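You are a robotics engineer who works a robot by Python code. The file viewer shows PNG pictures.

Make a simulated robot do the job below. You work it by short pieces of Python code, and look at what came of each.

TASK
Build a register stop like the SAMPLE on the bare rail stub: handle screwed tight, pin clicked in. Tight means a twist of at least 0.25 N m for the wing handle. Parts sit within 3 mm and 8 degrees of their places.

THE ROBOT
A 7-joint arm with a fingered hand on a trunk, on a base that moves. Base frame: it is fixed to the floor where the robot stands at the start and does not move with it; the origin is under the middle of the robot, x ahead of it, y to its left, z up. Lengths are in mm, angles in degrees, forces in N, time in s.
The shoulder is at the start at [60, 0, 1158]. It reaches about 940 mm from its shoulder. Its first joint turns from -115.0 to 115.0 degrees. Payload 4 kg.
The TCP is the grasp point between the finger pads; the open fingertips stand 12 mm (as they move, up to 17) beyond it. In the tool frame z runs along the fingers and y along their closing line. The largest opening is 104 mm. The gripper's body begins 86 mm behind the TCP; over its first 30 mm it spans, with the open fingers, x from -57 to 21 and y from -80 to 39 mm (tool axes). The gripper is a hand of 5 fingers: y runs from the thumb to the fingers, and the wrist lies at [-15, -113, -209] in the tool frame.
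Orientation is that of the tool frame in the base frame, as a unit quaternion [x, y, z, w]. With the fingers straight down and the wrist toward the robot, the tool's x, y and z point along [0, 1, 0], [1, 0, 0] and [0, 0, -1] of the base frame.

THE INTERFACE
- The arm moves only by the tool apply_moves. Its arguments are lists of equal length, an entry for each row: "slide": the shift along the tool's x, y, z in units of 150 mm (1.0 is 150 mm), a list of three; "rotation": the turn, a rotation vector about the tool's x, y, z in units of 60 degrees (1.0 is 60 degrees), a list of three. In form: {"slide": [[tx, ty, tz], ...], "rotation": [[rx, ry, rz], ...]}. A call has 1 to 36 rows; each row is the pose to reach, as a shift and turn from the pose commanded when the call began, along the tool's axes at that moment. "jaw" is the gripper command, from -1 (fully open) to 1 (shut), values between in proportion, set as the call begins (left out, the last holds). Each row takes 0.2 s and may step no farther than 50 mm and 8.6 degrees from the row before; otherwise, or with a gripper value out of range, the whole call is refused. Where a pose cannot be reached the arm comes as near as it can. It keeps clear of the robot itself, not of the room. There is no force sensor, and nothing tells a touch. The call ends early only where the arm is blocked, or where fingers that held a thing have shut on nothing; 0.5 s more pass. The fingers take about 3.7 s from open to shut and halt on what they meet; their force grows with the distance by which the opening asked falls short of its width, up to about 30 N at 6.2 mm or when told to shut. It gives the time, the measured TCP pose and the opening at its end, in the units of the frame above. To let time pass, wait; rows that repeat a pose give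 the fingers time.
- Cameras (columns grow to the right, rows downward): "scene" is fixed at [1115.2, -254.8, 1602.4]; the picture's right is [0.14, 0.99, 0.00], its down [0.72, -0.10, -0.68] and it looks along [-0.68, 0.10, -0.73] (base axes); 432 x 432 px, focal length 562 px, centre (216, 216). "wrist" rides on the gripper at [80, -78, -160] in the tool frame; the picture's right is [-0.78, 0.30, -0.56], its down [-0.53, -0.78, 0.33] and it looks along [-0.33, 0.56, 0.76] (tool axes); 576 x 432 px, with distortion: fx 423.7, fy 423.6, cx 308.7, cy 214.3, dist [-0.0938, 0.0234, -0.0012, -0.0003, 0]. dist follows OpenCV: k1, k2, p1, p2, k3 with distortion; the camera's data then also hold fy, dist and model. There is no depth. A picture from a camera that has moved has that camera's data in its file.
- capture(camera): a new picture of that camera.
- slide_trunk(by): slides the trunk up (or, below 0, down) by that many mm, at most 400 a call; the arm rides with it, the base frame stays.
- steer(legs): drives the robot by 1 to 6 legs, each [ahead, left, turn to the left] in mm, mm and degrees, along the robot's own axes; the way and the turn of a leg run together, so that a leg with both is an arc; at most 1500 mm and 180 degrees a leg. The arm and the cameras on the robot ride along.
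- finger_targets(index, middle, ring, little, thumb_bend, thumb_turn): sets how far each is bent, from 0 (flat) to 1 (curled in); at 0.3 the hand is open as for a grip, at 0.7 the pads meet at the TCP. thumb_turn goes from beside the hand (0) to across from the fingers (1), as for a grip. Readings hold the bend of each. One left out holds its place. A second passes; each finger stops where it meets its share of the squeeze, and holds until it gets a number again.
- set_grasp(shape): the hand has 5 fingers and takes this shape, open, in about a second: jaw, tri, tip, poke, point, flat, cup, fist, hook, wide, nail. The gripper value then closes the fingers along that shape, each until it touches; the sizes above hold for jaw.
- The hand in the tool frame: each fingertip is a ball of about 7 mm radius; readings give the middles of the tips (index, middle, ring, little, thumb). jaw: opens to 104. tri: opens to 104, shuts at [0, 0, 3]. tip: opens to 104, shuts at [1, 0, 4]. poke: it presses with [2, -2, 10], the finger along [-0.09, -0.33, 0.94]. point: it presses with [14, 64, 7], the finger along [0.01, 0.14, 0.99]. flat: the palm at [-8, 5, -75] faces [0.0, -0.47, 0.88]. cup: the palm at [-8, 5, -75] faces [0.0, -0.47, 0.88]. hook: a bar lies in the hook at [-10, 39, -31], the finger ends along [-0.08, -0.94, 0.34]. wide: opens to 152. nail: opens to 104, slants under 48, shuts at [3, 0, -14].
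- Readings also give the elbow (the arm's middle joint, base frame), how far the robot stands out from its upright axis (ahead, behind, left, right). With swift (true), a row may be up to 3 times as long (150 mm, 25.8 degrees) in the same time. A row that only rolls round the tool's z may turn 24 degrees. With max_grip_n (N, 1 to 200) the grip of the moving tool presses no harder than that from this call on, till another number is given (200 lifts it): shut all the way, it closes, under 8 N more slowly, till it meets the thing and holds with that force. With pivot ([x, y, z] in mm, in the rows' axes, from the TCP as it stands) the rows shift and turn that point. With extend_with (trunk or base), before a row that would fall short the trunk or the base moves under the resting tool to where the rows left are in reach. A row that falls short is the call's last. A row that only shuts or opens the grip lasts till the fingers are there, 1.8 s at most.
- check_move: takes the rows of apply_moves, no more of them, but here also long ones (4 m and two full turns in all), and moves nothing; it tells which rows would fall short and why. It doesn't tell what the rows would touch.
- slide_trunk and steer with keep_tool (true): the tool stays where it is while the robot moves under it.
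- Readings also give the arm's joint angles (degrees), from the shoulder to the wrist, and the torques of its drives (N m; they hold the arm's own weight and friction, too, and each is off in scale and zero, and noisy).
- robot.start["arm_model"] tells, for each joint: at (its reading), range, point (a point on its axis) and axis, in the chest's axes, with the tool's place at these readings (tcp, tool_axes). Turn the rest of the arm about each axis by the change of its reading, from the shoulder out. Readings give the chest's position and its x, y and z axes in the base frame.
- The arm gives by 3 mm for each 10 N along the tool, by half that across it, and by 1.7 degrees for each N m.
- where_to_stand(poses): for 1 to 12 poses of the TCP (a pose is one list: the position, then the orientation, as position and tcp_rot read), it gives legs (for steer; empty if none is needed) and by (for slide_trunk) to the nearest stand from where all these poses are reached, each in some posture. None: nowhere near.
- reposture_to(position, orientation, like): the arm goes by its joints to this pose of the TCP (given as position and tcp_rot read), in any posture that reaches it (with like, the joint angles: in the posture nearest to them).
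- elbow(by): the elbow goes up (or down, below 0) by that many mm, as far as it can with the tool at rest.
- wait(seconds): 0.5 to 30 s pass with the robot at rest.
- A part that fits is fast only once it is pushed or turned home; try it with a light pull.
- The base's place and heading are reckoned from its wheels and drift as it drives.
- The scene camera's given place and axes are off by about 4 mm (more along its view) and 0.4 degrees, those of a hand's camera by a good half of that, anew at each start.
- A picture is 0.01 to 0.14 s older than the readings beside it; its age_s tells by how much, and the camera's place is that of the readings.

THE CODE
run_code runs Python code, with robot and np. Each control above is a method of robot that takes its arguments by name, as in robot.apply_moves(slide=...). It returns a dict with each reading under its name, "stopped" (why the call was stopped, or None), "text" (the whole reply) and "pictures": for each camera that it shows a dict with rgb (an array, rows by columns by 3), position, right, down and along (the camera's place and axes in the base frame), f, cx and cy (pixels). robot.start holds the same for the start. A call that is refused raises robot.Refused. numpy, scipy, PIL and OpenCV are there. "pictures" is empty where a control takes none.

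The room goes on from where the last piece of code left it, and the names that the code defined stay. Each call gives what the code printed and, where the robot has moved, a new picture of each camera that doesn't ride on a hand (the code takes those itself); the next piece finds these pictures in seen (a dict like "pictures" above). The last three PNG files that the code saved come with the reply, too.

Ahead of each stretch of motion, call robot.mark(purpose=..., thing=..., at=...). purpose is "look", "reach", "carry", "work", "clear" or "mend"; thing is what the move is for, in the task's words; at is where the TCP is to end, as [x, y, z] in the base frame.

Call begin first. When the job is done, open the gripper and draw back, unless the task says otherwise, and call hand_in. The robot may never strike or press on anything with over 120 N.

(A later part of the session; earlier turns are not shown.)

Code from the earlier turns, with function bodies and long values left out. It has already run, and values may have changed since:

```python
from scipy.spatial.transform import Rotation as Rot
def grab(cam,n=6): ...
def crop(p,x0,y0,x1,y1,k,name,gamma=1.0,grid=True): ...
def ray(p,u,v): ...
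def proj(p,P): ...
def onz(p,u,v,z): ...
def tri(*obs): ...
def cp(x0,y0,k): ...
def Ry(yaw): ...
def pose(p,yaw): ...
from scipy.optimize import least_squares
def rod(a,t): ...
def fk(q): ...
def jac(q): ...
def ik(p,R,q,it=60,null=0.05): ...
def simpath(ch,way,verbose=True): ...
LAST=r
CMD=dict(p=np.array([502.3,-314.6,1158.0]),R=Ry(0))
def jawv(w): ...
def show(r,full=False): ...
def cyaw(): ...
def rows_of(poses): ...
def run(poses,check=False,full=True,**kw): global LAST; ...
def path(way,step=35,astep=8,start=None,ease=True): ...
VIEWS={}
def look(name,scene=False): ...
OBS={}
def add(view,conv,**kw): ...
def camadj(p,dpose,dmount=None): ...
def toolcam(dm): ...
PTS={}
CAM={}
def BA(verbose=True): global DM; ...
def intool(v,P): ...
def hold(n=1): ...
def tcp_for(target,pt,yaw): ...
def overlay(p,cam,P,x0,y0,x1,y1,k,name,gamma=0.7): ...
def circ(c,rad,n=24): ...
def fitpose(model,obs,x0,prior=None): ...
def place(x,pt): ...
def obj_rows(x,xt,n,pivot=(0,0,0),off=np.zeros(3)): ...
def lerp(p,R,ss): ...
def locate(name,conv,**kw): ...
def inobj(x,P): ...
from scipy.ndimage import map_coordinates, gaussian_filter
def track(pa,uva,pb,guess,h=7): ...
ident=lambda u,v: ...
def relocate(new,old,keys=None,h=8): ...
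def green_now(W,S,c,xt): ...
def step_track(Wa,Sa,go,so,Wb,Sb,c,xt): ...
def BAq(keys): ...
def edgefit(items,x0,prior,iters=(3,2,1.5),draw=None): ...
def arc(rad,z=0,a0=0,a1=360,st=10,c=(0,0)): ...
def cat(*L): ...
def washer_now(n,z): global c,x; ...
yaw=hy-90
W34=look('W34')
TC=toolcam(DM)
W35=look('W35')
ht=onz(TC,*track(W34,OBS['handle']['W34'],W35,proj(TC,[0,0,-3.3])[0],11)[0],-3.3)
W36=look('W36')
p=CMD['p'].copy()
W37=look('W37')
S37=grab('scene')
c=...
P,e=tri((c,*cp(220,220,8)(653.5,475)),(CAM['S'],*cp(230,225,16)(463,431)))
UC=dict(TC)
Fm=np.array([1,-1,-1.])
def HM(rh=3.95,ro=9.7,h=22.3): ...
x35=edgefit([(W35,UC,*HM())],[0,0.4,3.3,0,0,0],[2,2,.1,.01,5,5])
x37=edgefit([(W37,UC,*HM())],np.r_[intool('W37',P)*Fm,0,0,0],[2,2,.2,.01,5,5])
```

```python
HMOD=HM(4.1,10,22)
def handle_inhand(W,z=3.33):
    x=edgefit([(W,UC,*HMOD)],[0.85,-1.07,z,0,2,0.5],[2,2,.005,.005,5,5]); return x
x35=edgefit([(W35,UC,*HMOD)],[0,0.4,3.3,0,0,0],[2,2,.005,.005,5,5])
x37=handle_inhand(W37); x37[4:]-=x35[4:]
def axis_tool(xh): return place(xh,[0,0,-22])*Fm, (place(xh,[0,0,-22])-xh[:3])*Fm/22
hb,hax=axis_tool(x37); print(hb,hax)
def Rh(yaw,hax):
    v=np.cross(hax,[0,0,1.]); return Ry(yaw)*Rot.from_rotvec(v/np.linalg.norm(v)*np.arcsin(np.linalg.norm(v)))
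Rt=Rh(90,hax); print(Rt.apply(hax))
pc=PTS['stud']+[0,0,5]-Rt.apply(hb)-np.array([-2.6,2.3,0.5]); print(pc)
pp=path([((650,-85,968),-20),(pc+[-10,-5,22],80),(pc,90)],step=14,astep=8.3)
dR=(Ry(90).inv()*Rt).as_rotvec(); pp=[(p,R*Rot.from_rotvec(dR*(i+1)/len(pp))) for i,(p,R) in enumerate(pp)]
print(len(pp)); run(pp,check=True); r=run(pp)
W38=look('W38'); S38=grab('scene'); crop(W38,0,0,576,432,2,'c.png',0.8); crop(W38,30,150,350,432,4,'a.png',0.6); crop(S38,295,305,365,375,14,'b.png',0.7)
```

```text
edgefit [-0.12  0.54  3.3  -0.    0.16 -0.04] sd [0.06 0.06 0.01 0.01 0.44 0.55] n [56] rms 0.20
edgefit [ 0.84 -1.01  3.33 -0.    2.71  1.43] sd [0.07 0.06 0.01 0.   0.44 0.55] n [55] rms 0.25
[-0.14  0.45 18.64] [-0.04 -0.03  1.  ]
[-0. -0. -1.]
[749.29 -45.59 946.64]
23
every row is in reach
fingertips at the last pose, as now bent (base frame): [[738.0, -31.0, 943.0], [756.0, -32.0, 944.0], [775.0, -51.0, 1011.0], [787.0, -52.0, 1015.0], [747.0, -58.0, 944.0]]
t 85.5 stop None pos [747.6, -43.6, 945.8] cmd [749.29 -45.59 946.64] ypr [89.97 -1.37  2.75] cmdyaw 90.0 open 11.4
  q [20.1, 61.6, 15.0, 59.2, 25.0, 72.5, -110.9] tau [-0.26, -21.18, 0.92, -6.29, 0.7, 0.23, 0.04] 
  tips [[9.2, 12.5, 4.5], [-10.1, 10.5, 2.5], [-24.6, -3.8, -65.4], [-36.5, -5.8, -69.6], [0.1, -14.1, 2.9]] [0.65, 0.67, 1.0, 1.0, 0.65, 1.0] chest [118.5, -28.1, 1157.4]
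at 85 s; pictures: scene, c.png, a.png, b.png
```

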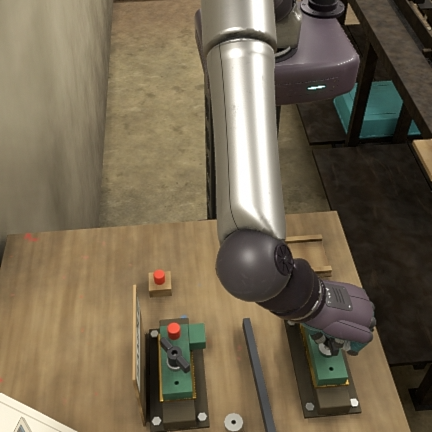

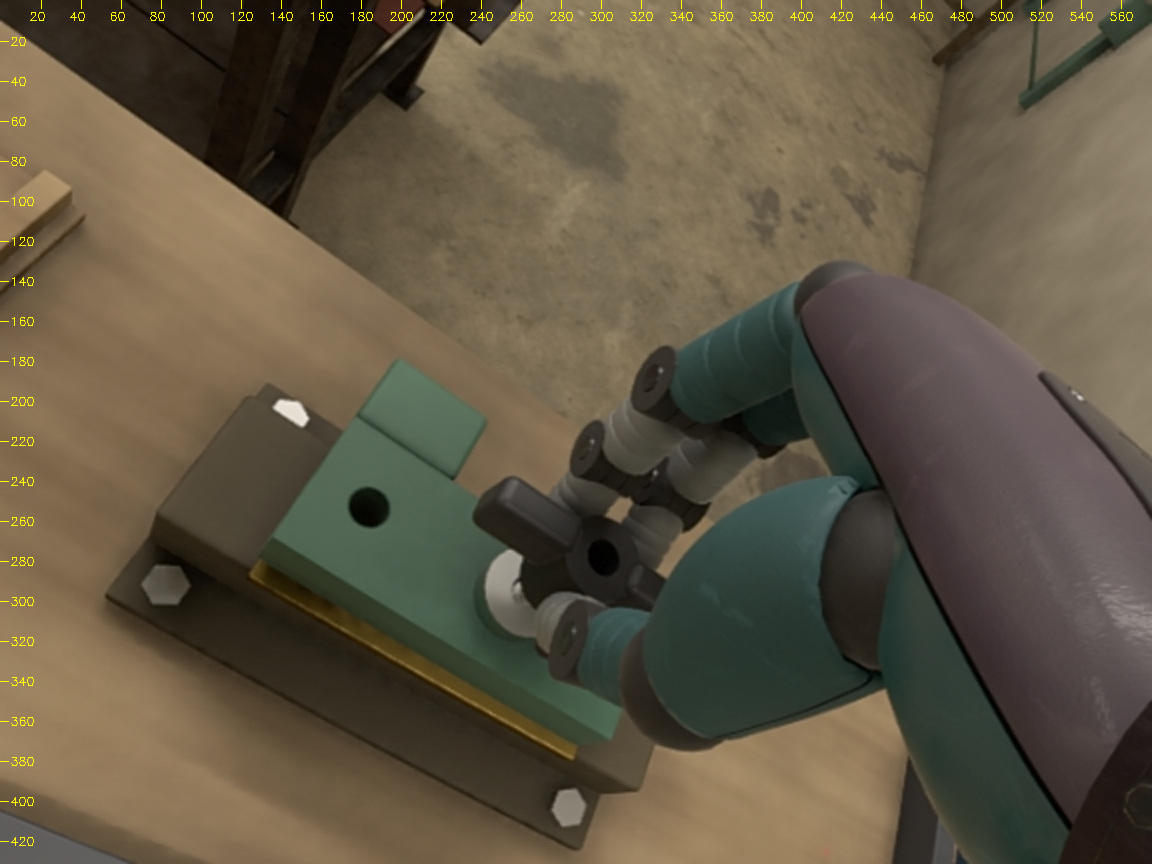

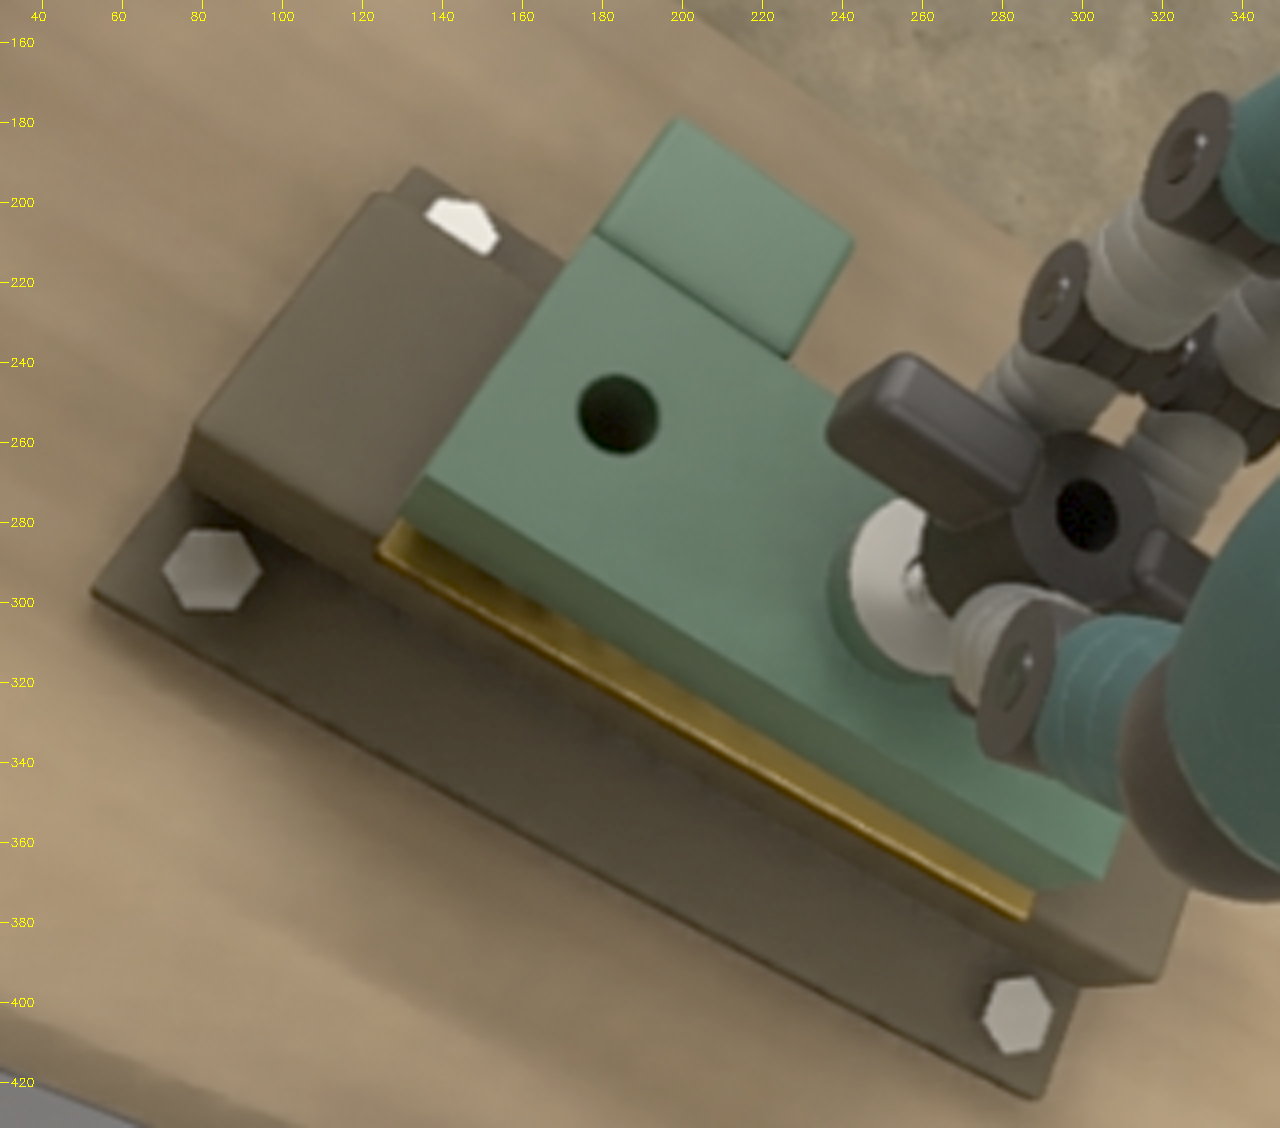

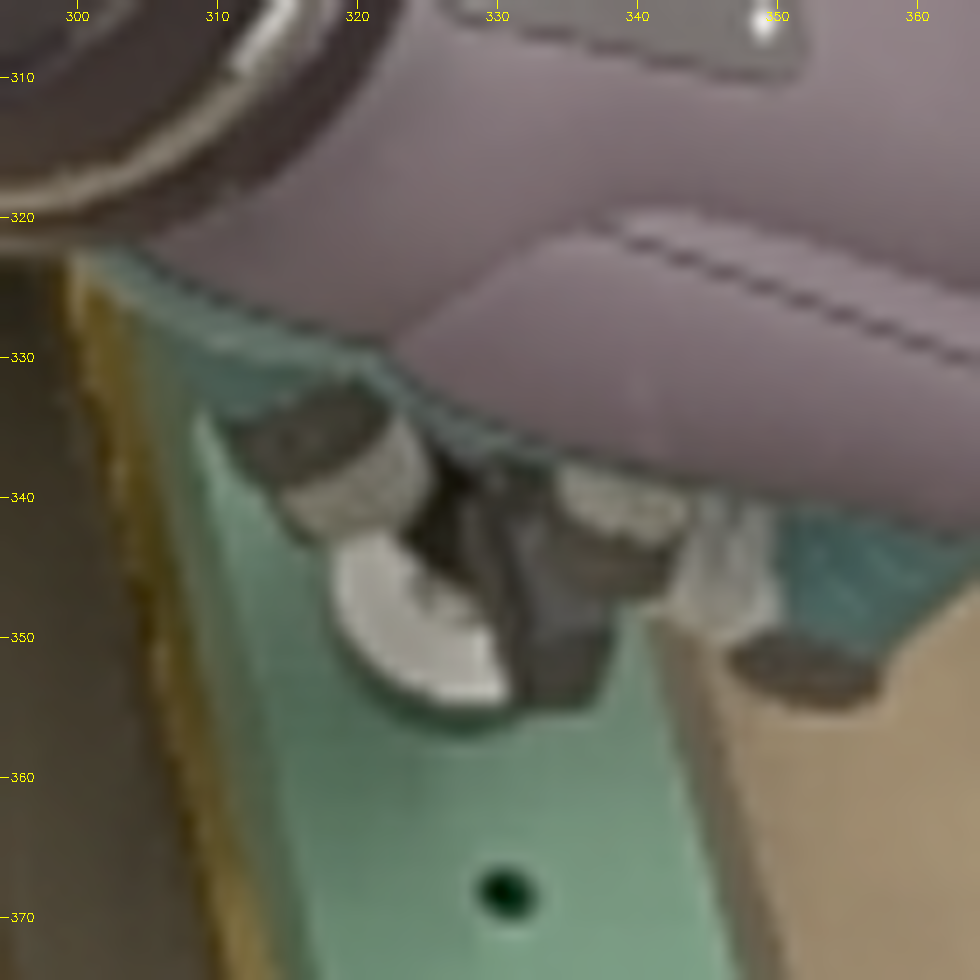

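```python
c38=cp(30,150,4)
c=locate('W38',c38,bolt1=(212.5,570),bolt3=(1017.5,1014.5),base_c=(90,590),base_c2=(417,164),base_c4=(1040,1102),rail_c1=(194,427),rail_c2=(376,188),rail_c4=(1160,981),G_big=(618.5,414),G_c1=(425,473),G_c4=(677,114),G_c2=(1103,881))
for k in OBS:
    if 'W38' in OBS[k]: print(k,proj(c,PTS[k])[0]-OBS[k]['W38'])
def handle_now(W,c):
    xh=handle_inhand(W); xh[4:]-=x35[4:]; hb,hax=axis_tool(xh); B=c['tcp']+c['Rt']@hb; print('bottom-stud',B-PTS['stud'],'axis deg',np.degrees(c['Rt']@hax)[:2]); return hb,hax,B
hb,hax,B=handle_now(W38,c)
print(edgefit([(W38,c,*arc(12,0,160,290))],np.r_[PTS['stud'][:2],911.35,0,0,0],[2,2,.005,.005,.005,.005]))
```

```text
W38 d [-0.14  0.03  0.68 -0.04 -0.01  0.03] tcp [746.72 -43.84 946.06] tcp-cmd [-2.56  1.75 -0.58] res 0.64
rail_c1 [-0.49 -0.28]
rail_c2 [0.39 0.49]
bolt1 [-0.26 -0.01]
base_c [-0.13 -0.28]
bolt3 [-0.05  0.34]
rail_c4 [-0.25  0.15]
base_c4 [ 0.52 -0.39]
base_c2 [-0.09  0.  ]
G_big [0.03 0.28]
G_c1 [-0.27  0.15]
G_c2 [ 0.14 -0.64]
G_c4 [0.58 0.21]
edgefit [ 0.88 -1.25  3.33 -0.    0.85  1.25] sd [0.07 0.06 0.01 0.   0.47 0.57] n [54] rms 0.29
bottom-stud [-0.78 -0.29  3.94] axis deg [-2.05  0.06]
edgefit [745.33 -42.08 911.35  -0.     0.    -0.  ] sd [0.09 0.1  0.   0.   0.   0.  ] n [13] rms 0.10
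[745.33 -42.08 911.35  -0.     0.    -0.  ]
at 85 s; pictures: none, as the robot has not moved
```

```python
off=c['tcp']-CMD['p']; Rt=Rh(90,hax); pc=PTS['stud']+[0,0,0.8]-Rt.apply(hb)-off
r=run(lerp(pc,Rt,[0.6,1]))
W39=look('W39'); c=relocate('W39','W38'); hb,hax,B=handle_now(W39,c)
```

```text
t 86.2 stop None pos [746.4, -44.6, 943.5] cmd [749.4  -45.28 943.54] ypr [89.99 -1.37  0.8 ] cmdyaw 90.0 open 11.4
  q [20.7, 60.8, 15.5, 61.5, 25.4, 69.9, -112.8] tau [0.05, -20.8, 1.55, -6.2, 0.81, 0.21, 0.04] 
  tips [[9.2, 12.5, 4.5], [-10.1, 10.5, 2.5], [-24.6, -3.8, -65.4], [-36.5, -5.8, -69.6], [0.1, -14.1, 2.9]] [0.65, 0.67, 1.0, 1.0, 0.65, 1.0] chest [118.2, -28.1, 1157.4]
W39 d [ 0.61 -0.41 -0.39 -0.04  0.12  0.04] tcp [746.79 -43.15 943.29] tcp-cmd [-2.61  2.12 -0.25] res 0.76
edgefit [ 0.83 -1.24  3.33 -0.    0.79  1.02] sd [0.08 0.07 0.01 0.01 0.5  0.61] n [54] rms 0.27
bottom-stud [-0.09  0.51  1.14] axis deg [-0.29  0.39]
at 86 s; pictures: scene
```

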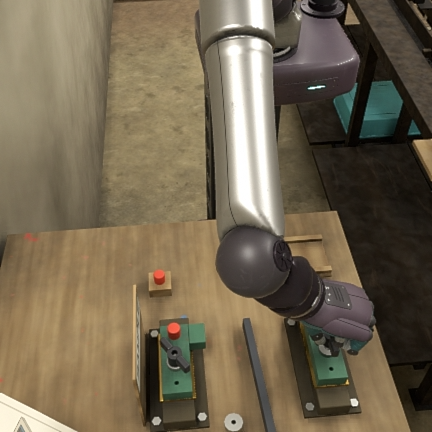

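```python
p=CMD['p']+[0.05,-0.45,0]
r=run([(p+[0,0,d],CMD['R']) for d in (-0.8,-2.2,-3.6)])
W40=look('W40'); c=relocate('W40','W38'); hb,hax,B=handle_now(W40,c); crop(W40,220,220,350,330,8,'a.png',0.5)
```

```text
t 87.2 stop None pos [747.5, -44.3, 939.8] cmd [749.45 -45.73 939.94] ypr [89.99 -1.37  0.8 ] cmdyaw 90.0 open 11.4
  q [20.8, 61.2, 15.5, 61.4, 25.3, 69.7, -113.1] tau [-0.18, -20.21, 1.37, -6.4, 0.73, 0.21, 0.03] 
  tips [[9.2, 12.5, 4.5], [-10.1, 10.5, 2.5], [-24.6, -3.8, -65.4], [-36.5, -5.8, -69.6], [0.1, -14.1, 2.9]] [0.65, 0.67, 1.0, 1.0, 0.65, 1.0] chest [118.4, -28.1, 1157.4]
W40 d [-0.27  0.04 -0.06 -0.04  0.04  0.11] tcp [746.82 -43.59 939.73] tcp-cmd [-2.64  2.14 -0.21] res 0.76
edgefit [ 0.88 -1.22  3.33 -0.    1.4   1.53] sd [0.08 0.07 0.01 0.   0.46 0.6 ] n [55] rms 0.31
bottom-stud [ 0.13 -0.13 -2.42] axis deg [ 0.38 -0.09]
at 87 s; pictures: scene, a.png
```

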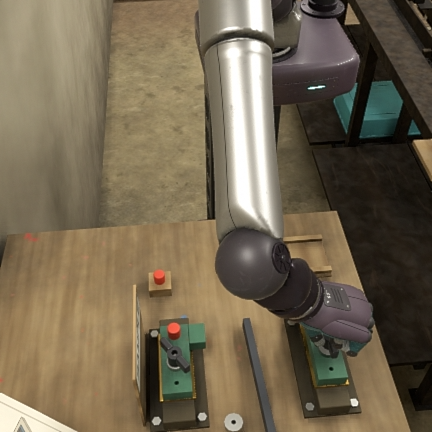

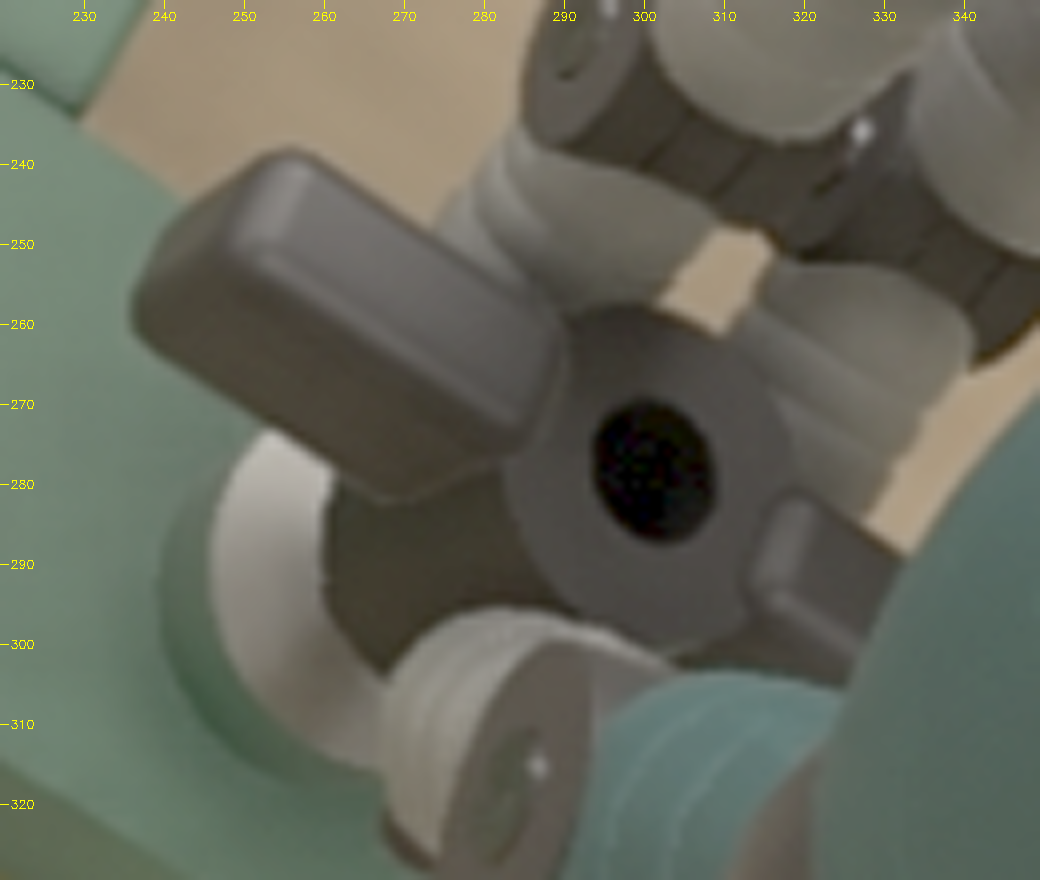

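```python
p=CMD['p'].copy()
r=run([(p+[0,0,d],CMD['R']) for d in (-1.2,-2.4)])
W41=look('W41'); c=relocate('W41','W38'); hb,hax,B=handle_now(W41,c); crop(W41,220,220,350,330,8,'a.png',0.5)
```

```text
t 88.1 stop None pos [746.9, -42.7, 936.7] cmd [749.45 -45.73 937.54] ypr [89.99 -1.49  0.8 ] cmdyaw 90.0 open 10.4
  q [20.8, 61.5, 15.5, 61.3, 25.3, 69.5, -113.2] tau [0.42, -19.97, 0.94, -6.53, 0.55, 0.38, 0.06] 
  tips [[9.2, 12.5, 4.5], [-8.6, 11.9, 4.0], [-24.6, -3.8, -65.4], [-36.5, -5.8, -69.6], [-0.5, -13.0, 2.7]] [0.65, 0.66, 1.0, 1.0, 0.66, 1.0] chest [118.4, -28.1, 1157.4]
W41 d [ 0.37 -0.22  0.57 -0.02  0.03  0.04] tcp [747.1  -43.66 937.33] tcp-cmd [-2.35  2.07 -0.21] res 0.84
edgefit [ 0.72 -1.34  3.33 -0.    0.07  1.77] sd [0.08 0.07 0.01 0.   0.5  0.7 ] n [55] rms 0.27
bottom-stud [ 0.07 -0.17 -4.82] axis deg [-0.94 -0.33]
at 88 s; pictures: scene, a.png
```

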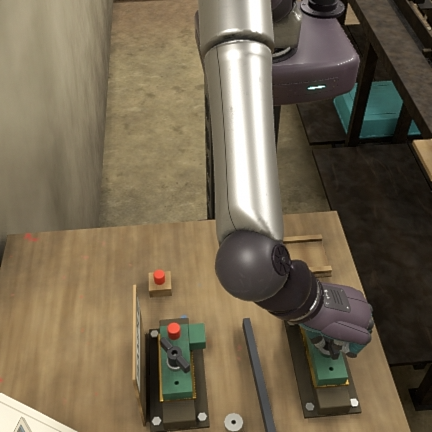

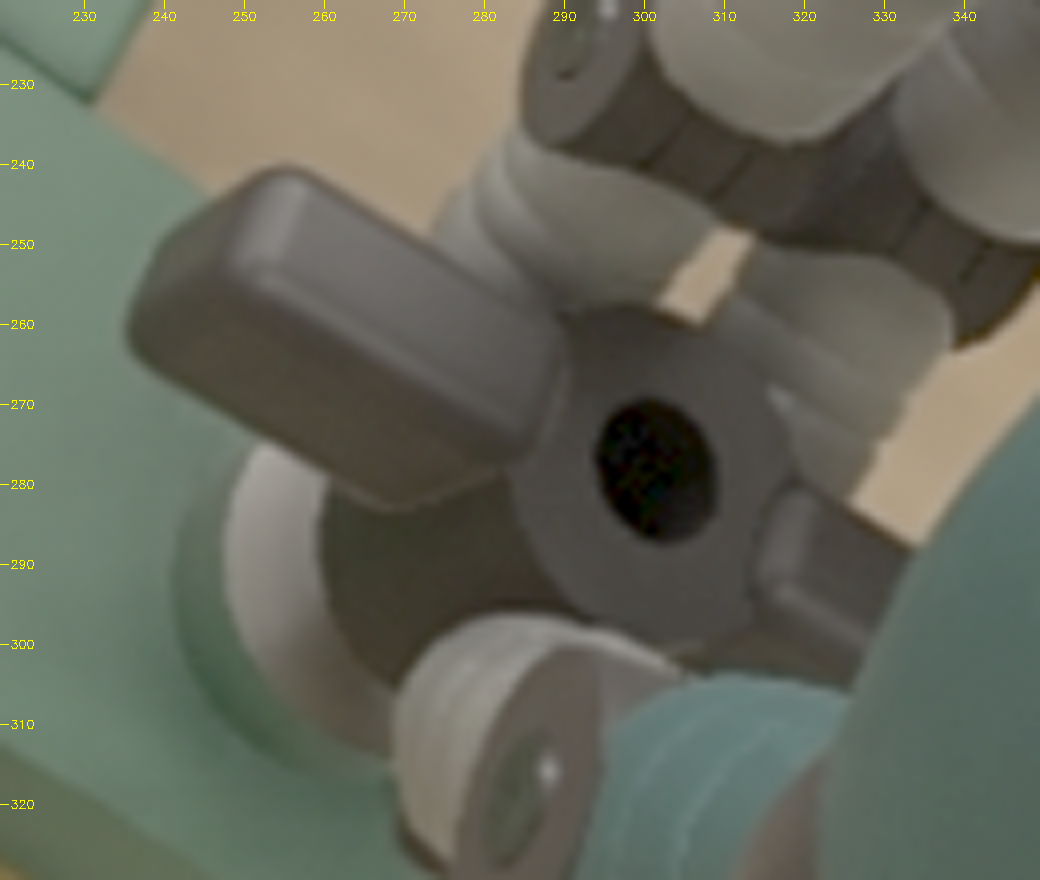

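```python
p=CMD['p'].copy()
r=run([(p+[0,0,d],CMD['R']) for d in (-1,-2)])
W42=look('W42'); c=relocate('W42','W38'); hb,hax,B=handle_now(W42,c); crop(W42,220,220,350,330,8,'a.png',0.5)
def wrench(ra,rb):
    J=jac(np.array(rb['joint angles']))[0].copy(); J[:3]/=1000; d=np.array(rb['joint torques'])-np.array(ra['joint torques']); sg=np.array([.35,.4,.3,.3,.12,.12,.05])
    A=np.vstack([J.T/sg[:,None],np.diag([1/20,1/20,1/20,1/0.1,1/0.1,1/1.])]); w=np.linalg.lstsq(A,np.r_[d/sg,np.zeros(6)],rcond=None)[0]
    print('wrench on the work',w,'sd',np.sqrt(np.diag(np.linalg.inv(A.T@A)))); return w
wrench(W40['read'],W41['read']);wrench(W40['read'],W42['read'])
```

```text
t 88.8 stop None pos [746.8, -44.0, 937.3] cmd [749.45 -45.73 935.54] ypr [89.99 -1.37  0.8 ] cmdyaw 90.0 open 10.5
  q [20.8, 61.7, 15.6, 61.3, 25.3, 69.4, -113.3] tau [0.0, -20.15, 1.02, -6.3, 0.56, 0.23, 0.07] 
  tips [[9.2, 12.5, 4.5], [-8.6, 11.9, 4.0], [-24.6, -3.8, -65.4], [-36.5, -5.8, -69.6], [-0.5, -13.0, 2.7]] [0.65, 0.66, 1.0, 1.0, 0.66, 1.0] chest [118.4, -28.0, 1157.4]
lost G_c2 0.25
W42 d [ 0.37  0.03  1.01  0.03  0.13 -0.07] tcp [747.28 -43.62 935.51] tcp-cmd [-2.17  2.11 -0.03] res 0.77
edgefit [ 0.65 -1.34  3.33 -0.   -0.23  1.66] sd [0.08 0.07 0.01 0.   0.52 0.75] n [54] rms 0.26
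bottom-stud [ 0.21 -0.05 -6.64] axis deg [-1.24 -0.11]
wrench on the work [-0.74 -0.96  0.25  0.02  0.02 -0.  ] sd [0.6  0.42 0.59 0.09 0.1  0.08]
wrench on the work [-0.42 -0.49 -0.15 -0.02  0.01 -0.03] sd [0.6  0.42 0.59 0.09 0.1  0.08]
at 89 s; pictures: scene, a.png
```

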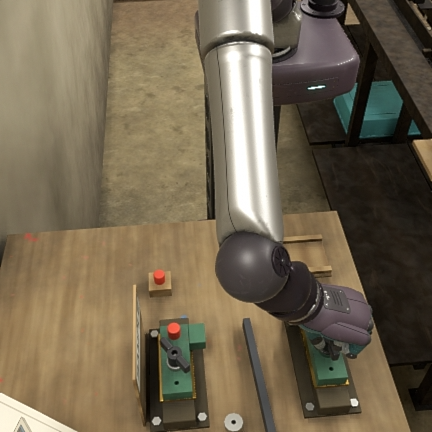

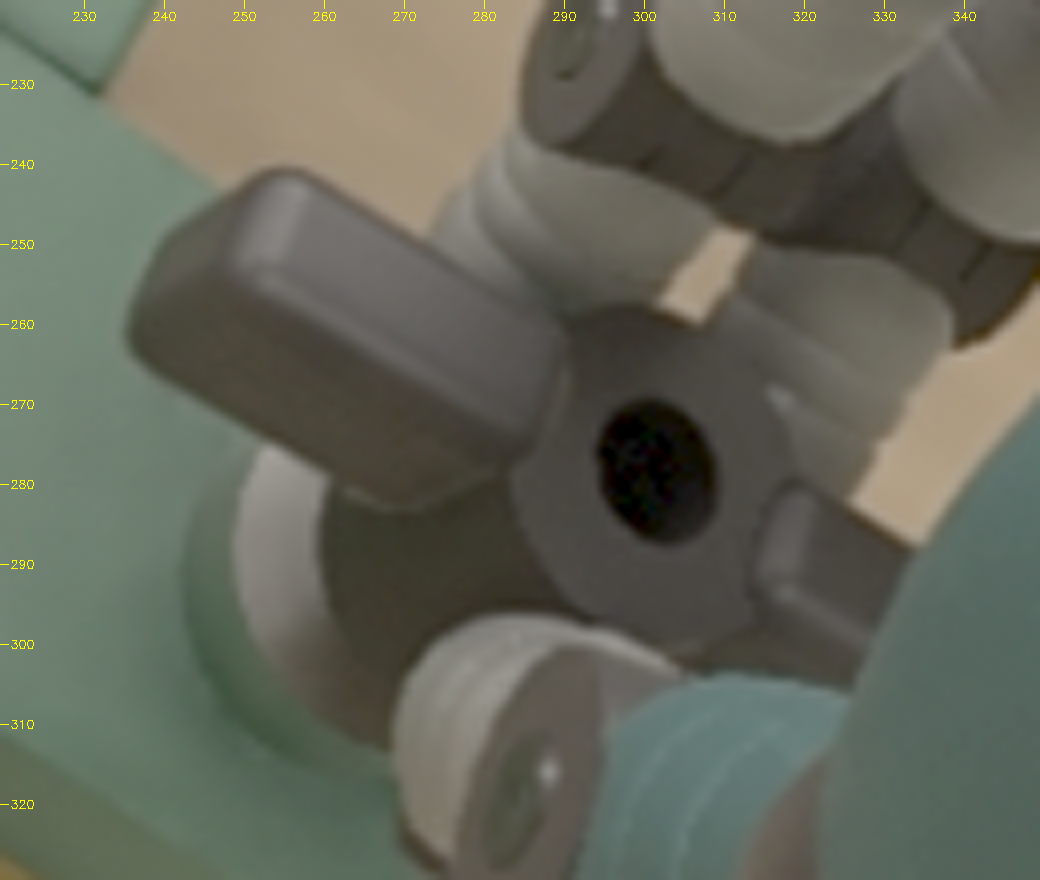

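```python
p=CMD['p'].copy()
r=run([(p+[0,0,d],CMD['R']) for d in (-1.2,-2.5)])
W43=look('W43'); c=relocate('W43','W38'); hb,hax,B=handle_now(W43,c); crop(W43,220,220,350,330,8,'a.png',0.5)
wrench(W40['read'],W43['read']);wrench(W42['read'],W43['read'])
```

```text
t 89.8 stop None pos [747.8, -44.2, 933.8] cmd [749.45 -45.73 933.04] ypr [89.99 -1.49  0.8 ] cmdyaw 90.0 open 11.1
  q [20.1, 61.8, 14.2, 61.1, 26.5, 69.5, -114.0] tau [0.39, -19.48, 0.07, -6.28, 0.2, 0.31, 0.08] 
  tips [[10.0, 12.8, 4.4], [-8.9, 12.5, 3.2], [-24.6, -3.8, -65.4], [-36.5, -5.8, -69.6], [0.7, -13.2, 2.9]] [0.65, 0.67, 1.0, 1.0, 0.66, 1.0] chest [118.2, -28.6, 1158.5]
lost G_c2 0.44
W43 d [ 0.44 -1.27 -0.04  0.05  0.01  0.03] tcp [747.61 -43.63 934.02] tcp-cmd [-1.85  2.09  0.98] res 0.91
edgefit [ 0.88 -1.71  3.33 -0.    0.74  1.36] sd [0.08 0.06 0.01 0.01 0.51 0.79] n [53] rms 0.27
bottom-stud [ 0.68  0.41 -8.12] axis deg [-0.27  0.16]
wrench on the work [-1.06 -1.66 -0.91 -0.03  0.04 -0.01] sd [0.6  0.42 0.59 0.09 0.1  0.08]
wrench on the work [-0.64 -1.17 -0.78 -0.01  0.03  0.02] sd [0.6  0.42 0.59 0.09 0.1  0.08]
at 90 s; pictures: scene, a.png
```

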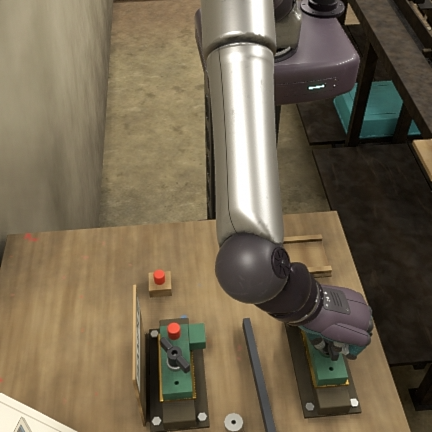

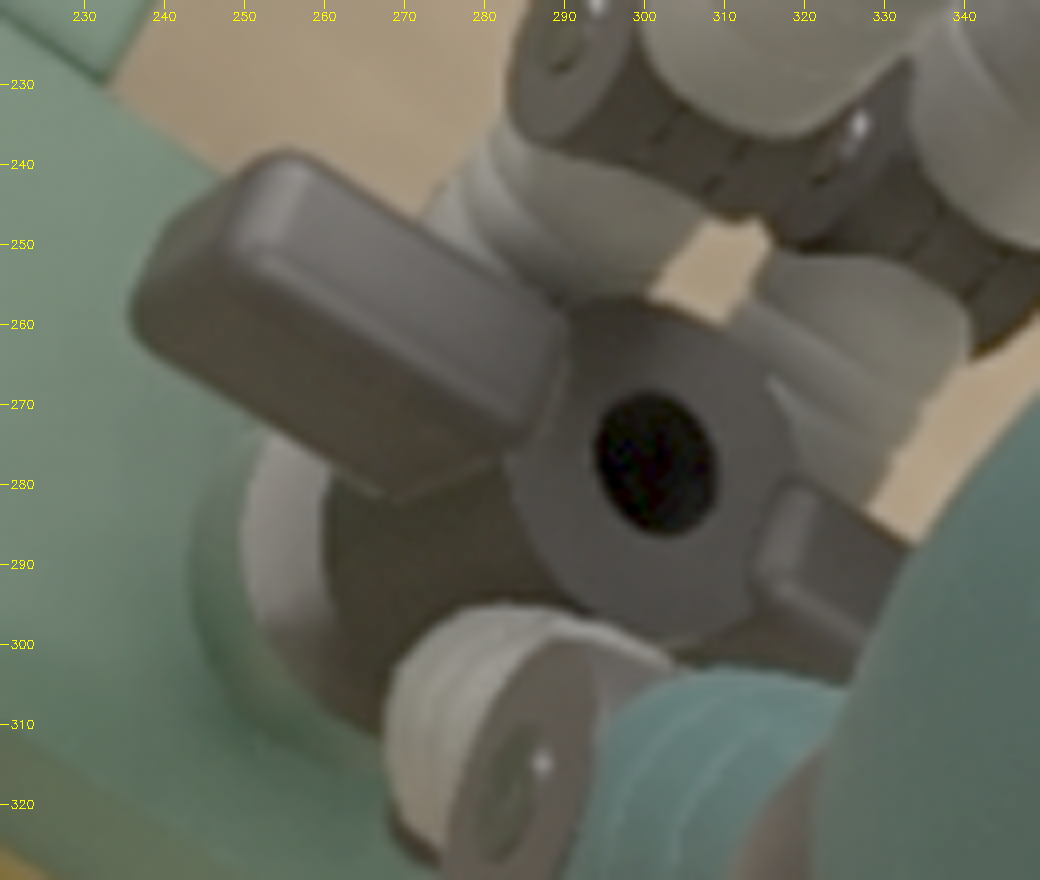

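```python
def OFF(yaw): 
    s=(90-yaw)/180; return np.array([-2.35,2.1,-0.2])*(1-s)+np.array([-1.15,1.0,0.9])*s
def on_axis(yaw,z,R=None,ax=(0.75,1.2,0)):
    R=R or Ry(yaw); return (np.r_[PTS['stud'][:2],z]-R.apply(ax)-OFF(yaw),R)
tilt=Ry(90).inv()*CMD['R']; print(on_axis(90,932.85,CMD['R'])[0],CMD['p'])
ys=np.r_[87,np.linspace(80,-86,21),-90]
pp=[on_axis(y,932.85-1.0*(90-y)/180,Ry(y)*tilt) for y in ys]
run(pp,check=True)
robot.mark(purpose='work',thing='wing handle',at=[746,-42,930])
r=run(pp)
W44=look('W44'); S44=grab('scene'); crop(W44,60,130,380,400,4,'a.png',0.6); crop(S44,295,305,365,375,14,'b.png',0.7)
```

```text
[749.1  -45.66 933.01] [749.45 -45.73 933.04]
every row is in reach
fingertips at the last pose, as now bent (base frame): [[754.0, -54.0, 928.0], [735.0, -53.0, 929.0], [718.0, -35.0, 996.0], [706.0, -33.0, 1001.0], [744.0, -28.0, 928.0]]
t 95.0 stop None pos [744.0, -40.2, 932.8] cmd [746.4  -42.16 930.91] ypr [-89.78  -1.61   0.91] cmdyaw -90.0 open 10.5
  q [-47.7, 87.8, -84.0, 74.3, 50.1, 69.0, 72.4] tau [-0.24, -17.06, -7.9, -1.22, -0.43, -0.23, 0.14] 
  tips [[7.5, 12.7, 4.2], [-9.6, 11.2, 3.7], [-24.6, -3.8, -65.4], [-36.5, -5.8, -69.6], [-1.1, -12.9, 3.2]] [0.65, 0.67, 1.0, 1.0, 0.66, 1.0] chest [116.9, -26.7, 1157.9]
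at 95 s; pictures: scene, a.png, b.png
```

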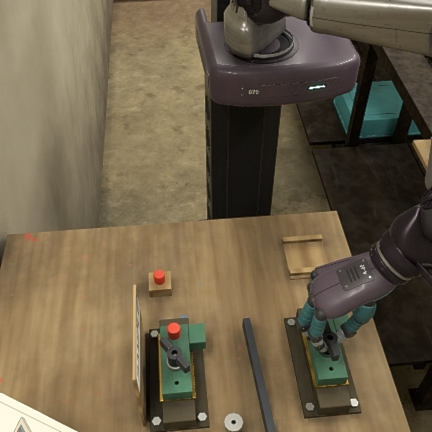

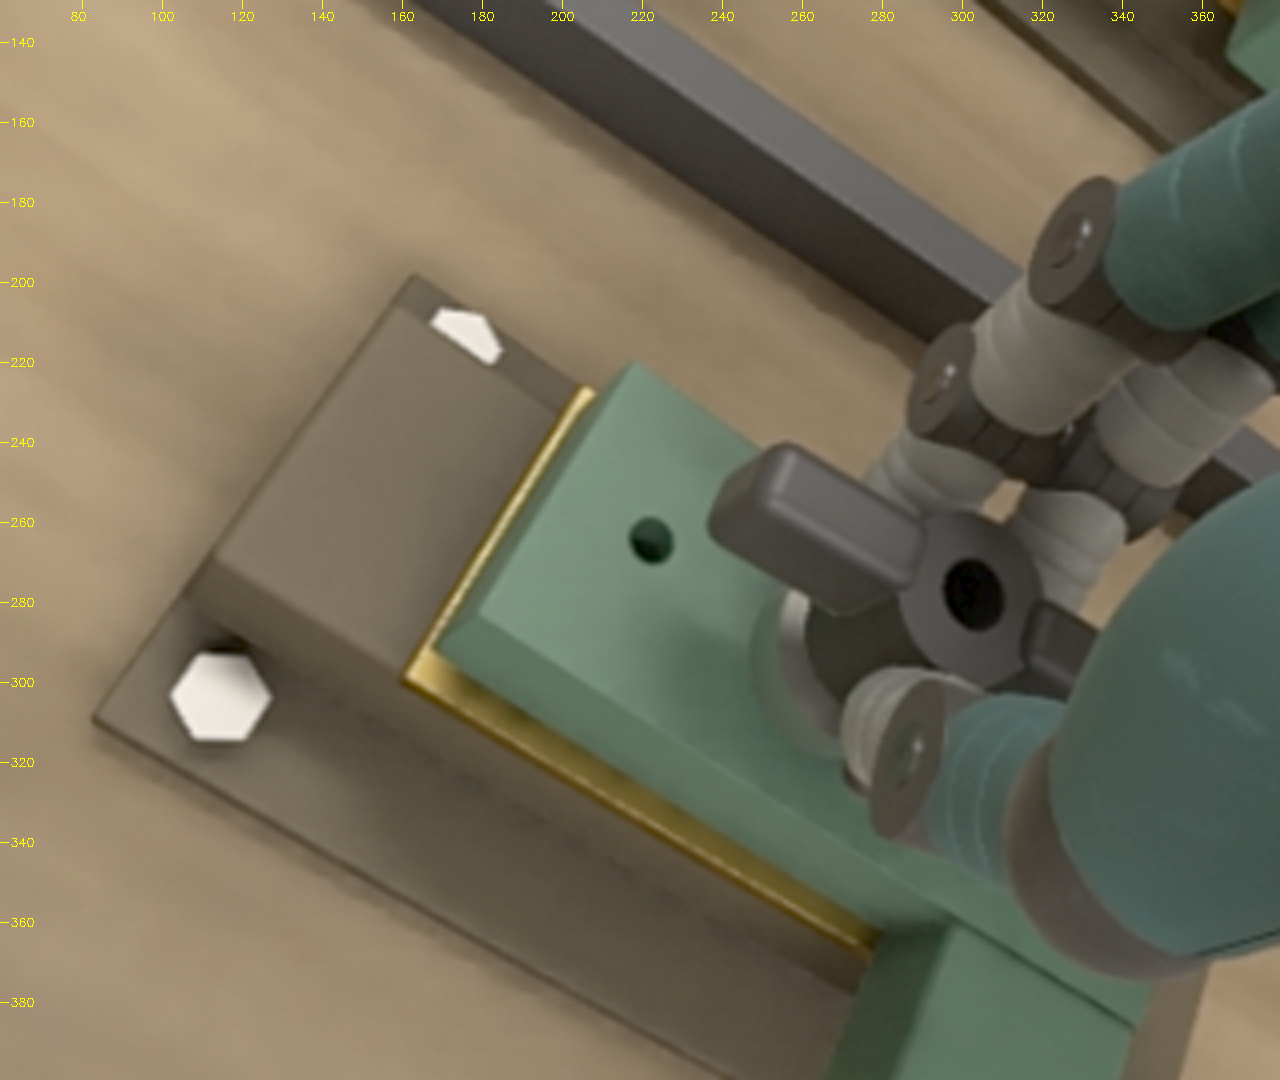

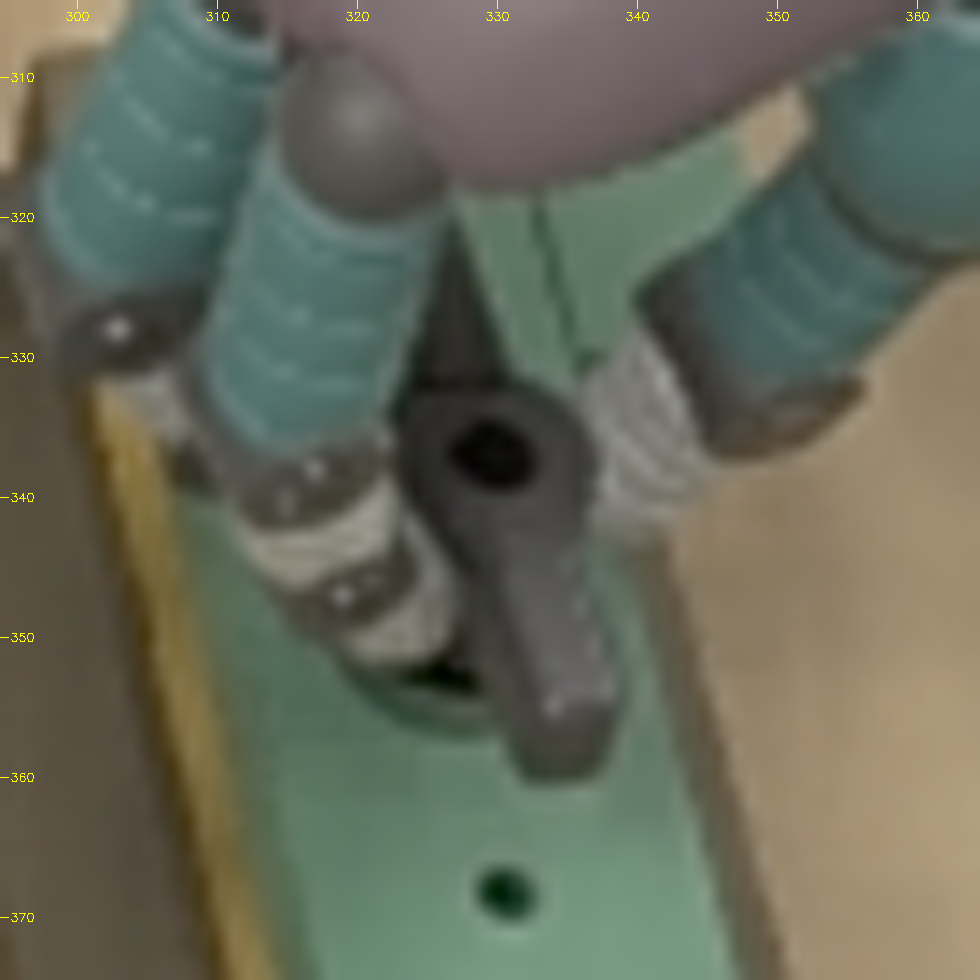

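```python
c44=cp(60,130,4)
c=locate('W44',c44,bolt4=(221,696.5),rail_c3=(213,555),rail_c4=(392,300),base_c4=(414,271),G_small=(651.5,540),G_c3=(476,613),G_c2=(636,360))
print(tri((c,*c44(974.5,595)),(CAM['S'],*cp(295,305,14)(495,456))))
def zaxis(cam,uv):
    s=least_squares(lambda z:proj(cam,np.r_[PTS['stud'][:2],z[0]])[0]-uv,[936.]); return s.x[0].round(2),s.fun
print(zaxis(c,c44(974.5,595)),zaxis(CAM['S'],cp(295,305,14)(495,456)))
def hole_uv(W):
    xh=edgefit([(W,UC,*arc(4.1,0,st=10))],[0.5,-1.2,3.33,0,0,0],[3,3,.005,.005,.005,.005],iters=(4,3,2,1.5)); return proj(UC,xh[:3])[0]
for n in('W40','W41','W42','W43','W44'): print(n,zaxis(CAM[n],hole_uv(VIEWS[n])))
print(LAST['elbow'],LAST['stands out'])
```

```text
W44 d [-0.46  0.23  0.16  0.1  -0.01  0.04] tcp [745.17 -41.05 933.38] tcp-cmd [-1.23  1.11  2.47] res 0.52
(array([745.65, -42.31, 937.61]), [0.05, 0.05])
(np.float64(937.93), array([-0.3 , -0.67])) (np.float64(938.05), array([0.08, 0.02]))
edgefit [ 0.82 -1.26  3.33  0.    0.   -0.  ] sd [0.08 0.07 0.01 0.01 0.01 0.01] n [36] rms 0.35
W40 (np.float64(943.09), array([-0.07, -0.15]))
edgefit [ 0.68 -1.39  3.33 -0.    0.   -0.  ] sd [0.07 0.06 0.01 0.   0.01 0.01] n [36] rms 0.28
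W41 (np.float64(941.12), array([-0.32, -0.71]))
edgefit [ 0.63 -1.38  3.33  0.    0.   -0.  ] sd [0.07 0.06 0.01 0.01 0.01 0.01] n [36] rms 0.27
W42 (np.float64(939.54), array([-0.46, -1.03]))
edgefit [ 0.84 -1.75  3.33  0.    0.   -0.  ] sd [0.07 0.06 0.01 0.01 0.01 0.01] n [36] rms 0.30
W43 (np.float64(938.54), array([-0.33, -0.74]))
edgefit [ 0.13 -1.82  3.33 -0.    0.   -0.  ] sd [0.07 0.06 0.01 0.01 0.01 0.01] n [36] rms 0.28
W44 (np.float64(937.86), array([-0.27, -0.61]))
[410.2, 228.9, 1172.4] [660.0, 276.0, 332.0, 276.0]
at 95 s; pictures: none, as the robot has not moved
```

```python
robot.mark(purpose='reach',thing='wing handle',at=[760,-24,935])
r=run(hold(1),jaw=jawv(30))
W45=look('W45'); c=relocate('W45','W44'); print(zaxis(c,hole_uv(W45))); crop(W45,220,200,350,340,6,'a.png',0.5)
pp=[(CMD['p']+[0,0,6],CMD['R']),(CMD['p']+[0,0,20],Ry(-88))]+path([((752,-34,968),80)],start=(CMD['p']+[0,0,29],-88),astep=8.3)
run(pp,check=True); r=run(pp)
r=robot.set_grasp(shape='poke'); LAST=r; print(r['fingertips'],r['bend'])
W46=look('W46'); crop(W46,0,0,576,432,2,'b.png',0.7)
```

```text
t 96.6 stop None pos [742.9, -39.7, 931.9] cmd [746.4  -42.16 930.91] ypr [-89.67  -1.49   0.8 ] cmdyaw -90.0 open 29.3
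  q [-47.7, 87.8, -83.9, 74.1, 50.1, 69.1, 72.4] tau [-0.3, -18.32, -9.04, -0.9, -0.75, -0.4, 0.07] 
  tips [[8.4, 21.4, 4.1], [-9.0, 21.6, 4.6], [-24.9, -5.9, -56.6], [-37.2, -9.0, -63.3], [0.2, -23.5, 3.6]] [0.58, 0.59, 0.96, 0.97, 0.59, 1.0] chest [117.1, -26.7, 1157.9]
W45 d [ 0.75 -1.   -0.11  0.08 -0.03 -0.03] tcp [745.12 -40.16 932.06] tcp-cmd [-1.28  2.01  1.15] res 0.78
edgefit [-0.61 -3.78  3.33 -0.    0.   -0.  ] sd [0.08 0.06 0.01 0.01 0.01 0.01] n [36] rms 0.34
(np.float64(938.3), array([-0.17, -0.38]))
every row is in reach
fingertips at the last pose, as now bent (base frame): [[745.0, -10.0, 965.0], [762.0, -12.0, 965.0], [773.0, -43.0, 1026.0], [785.0, -47.0, 1032.0], [746.0, -55.0, 966.0]]
t 101.9 stop None pos [748.7, -33.1, 968.7] cmd [752. -34. 968.] ypr [80.24  0.24  0.09] cmdyaw 80.0 open 29.3
  q [0.1, 55.6, -21.3, 68.2, 57.8, 73.4, -118.7] tau [0.02, -19.43, -2.31, -6.74, 0.6, 0.37, 0.03] 
  tips [[8.4, 21.4, 4.1], [-9.0, 21.6, 4.6], [-24.9, -7.3, -56.2], [-35.9, -8.1, -62.0], [0.2, -23.5, 3.6]] [0.58, 0.59, 0.95, 0.96, 0.59, 1.0] chest [117.7, -28.7, 1157.8]
[[2.8, 5.5, 4.8], [-9.5, -3.5, -44.9], [-24.7, -8.5, -48.0], [-39.2, -8.4, -54.5], [11.7, 2.6, -39.3]] [0.68, 0.91, 0.91, 0.92, 1.0, 0.94]
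at 103 s; pictures: scene, a.png, b.png
```

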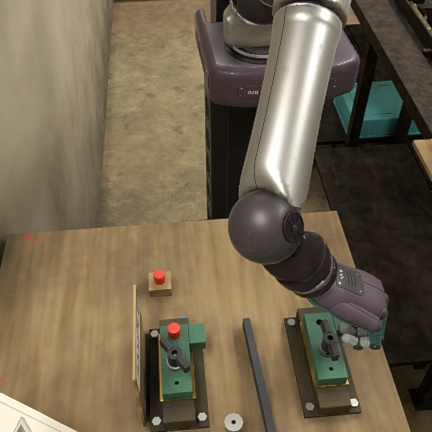

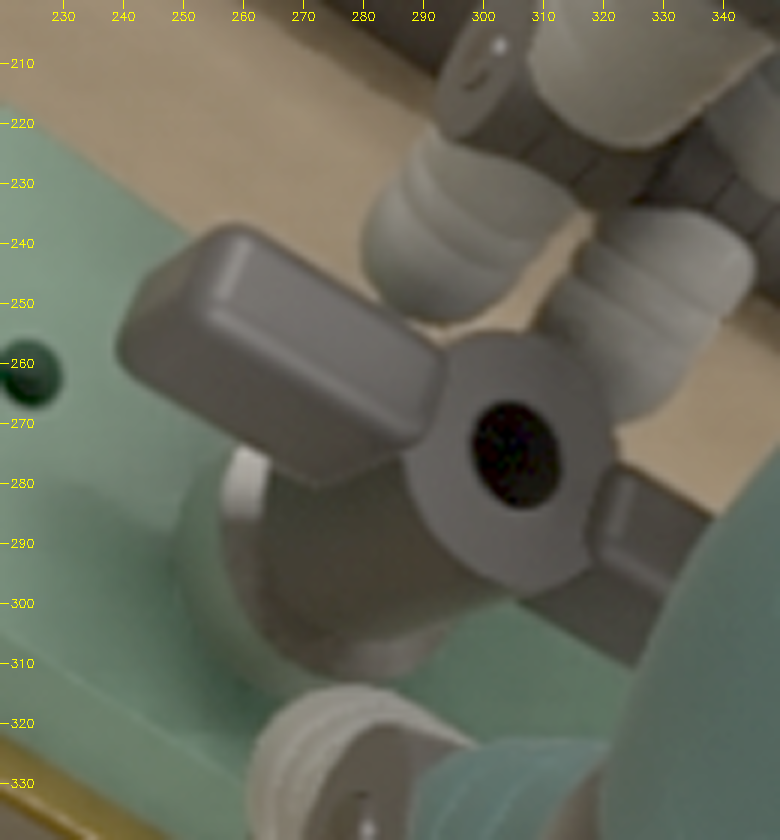

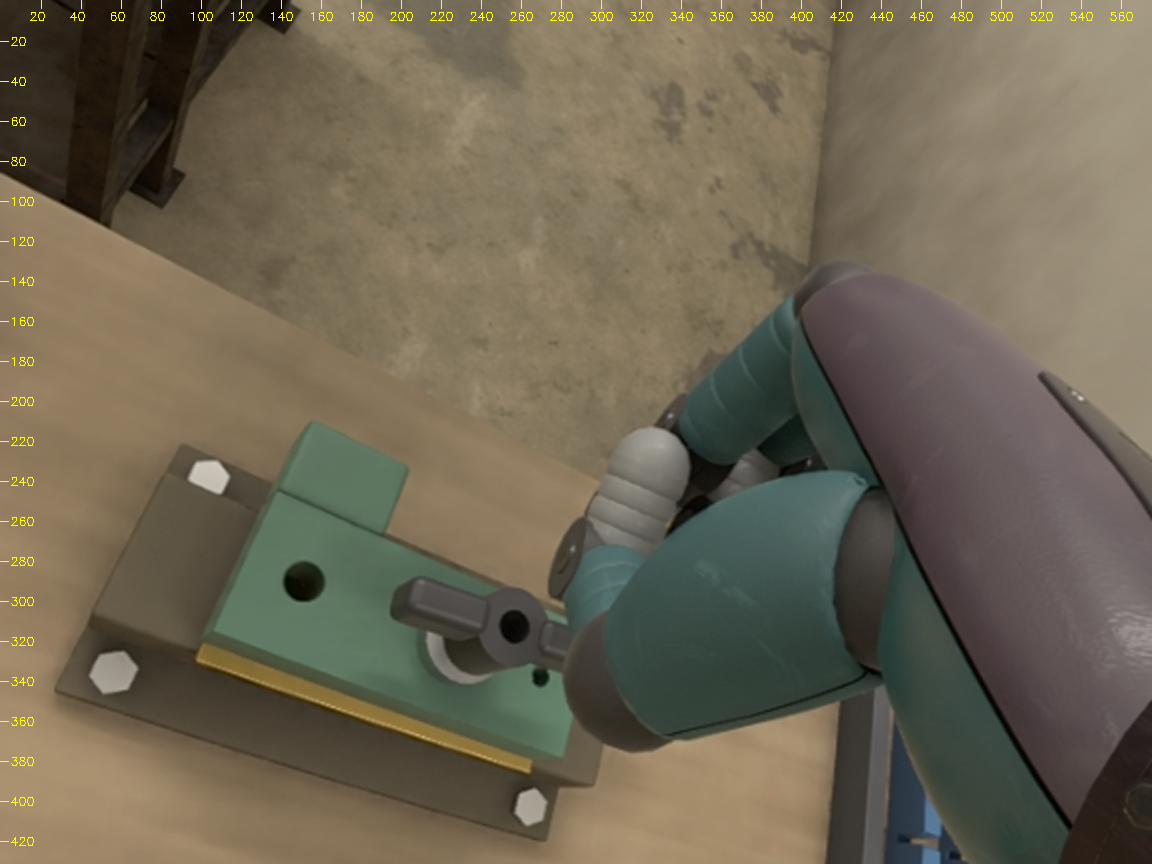

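```python
c2=cp(0,0,2)
c=locate('W46',c2,bolt1=(114,672),bolt2=(209,477),bolt3=(531,807),G_big=(304.5,582),G_small=(541,677.5),base_c=(55,689),base_c2=(182,444),base_c4=(546,842),G_c2=(563,757),G_c1=(211,632))
def dark_centre(p,uv,rad):
    I=p['rgb'].astype(float).mean(2); uv=np.array(uv,float)
    for _ in range(6):
        g=np.mgrid[-rad:rad+.01:0.25,-rad:rad+.01:0.25]; V=map_coordinates(I,[g[0]+uv[1],g[1]+uv[0]],order=1); m=np.hypot(*g)<=rad
        hi=np.median(V[(np.hypot(*g)>rad*0.85)&m]); lo=V[m].min(); w=np.clip((0.65*hi+0.35*lo-V)/(0.3*(hi-lo)),0,1)*m
        uv=uv+[(w*g[1]).sum()/w.sum(),(w*g[0]).sum()/w.sum()]
    return uv
def handle_h(W,c,S=None,z=936):
    g=np.r_[PTS['stud'][:2],z]; u=dark_centre(W,proj(c,g)[0],12); print('wrist z',zaxis(c,u))
    if S is not None:
        s=dark_centre(S,proj(CAM['S'],g)[0],4.5); print('scene z',zaxis(CAM['S'],s),'tri',tri((c,*u),(CAM['S'],*s)))
S46=grab('scene',12); handle_h(W46,c,S46,938)
crop(S46,295,305,365,375,14,'b.png',0.7)
print('sample',tri((CAM['S'],*dark_centre(S46,OBS['S_handle']['S'],4.5)),(CAM['W28'],*OBS['S_handle']['W28']),(CAM['W1'],*OBS['S_handle']['W1'])))
a=onz(c,*c2(413,590),938)-PTS['stud']; print(a,np.degrees(np.arctan2(a[1],a[0])))
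```

```text
W46 d [-1.25  1.34 -0.95 -0.05  0.09  0.11] tcp [749.41 -31.85 968.03] tcp-cmd [-2.59  2.15  0.03] res 0.81
wrist z (np.float64(938.16), array([-0.09, -0.29]))
scene z (np.float64(937.7), array([-0.01, -0.  ])) tri (array([746.16, -42.44, 937.98]), [0.0, 0.0])
sample (array([ 735.02, -251.8 ,  934.2 ]), [0.28, 0.26, 0.09])
[-27.7    0.33  14.47] 179.31836426289422
at 103 s; pictures: b.png
```

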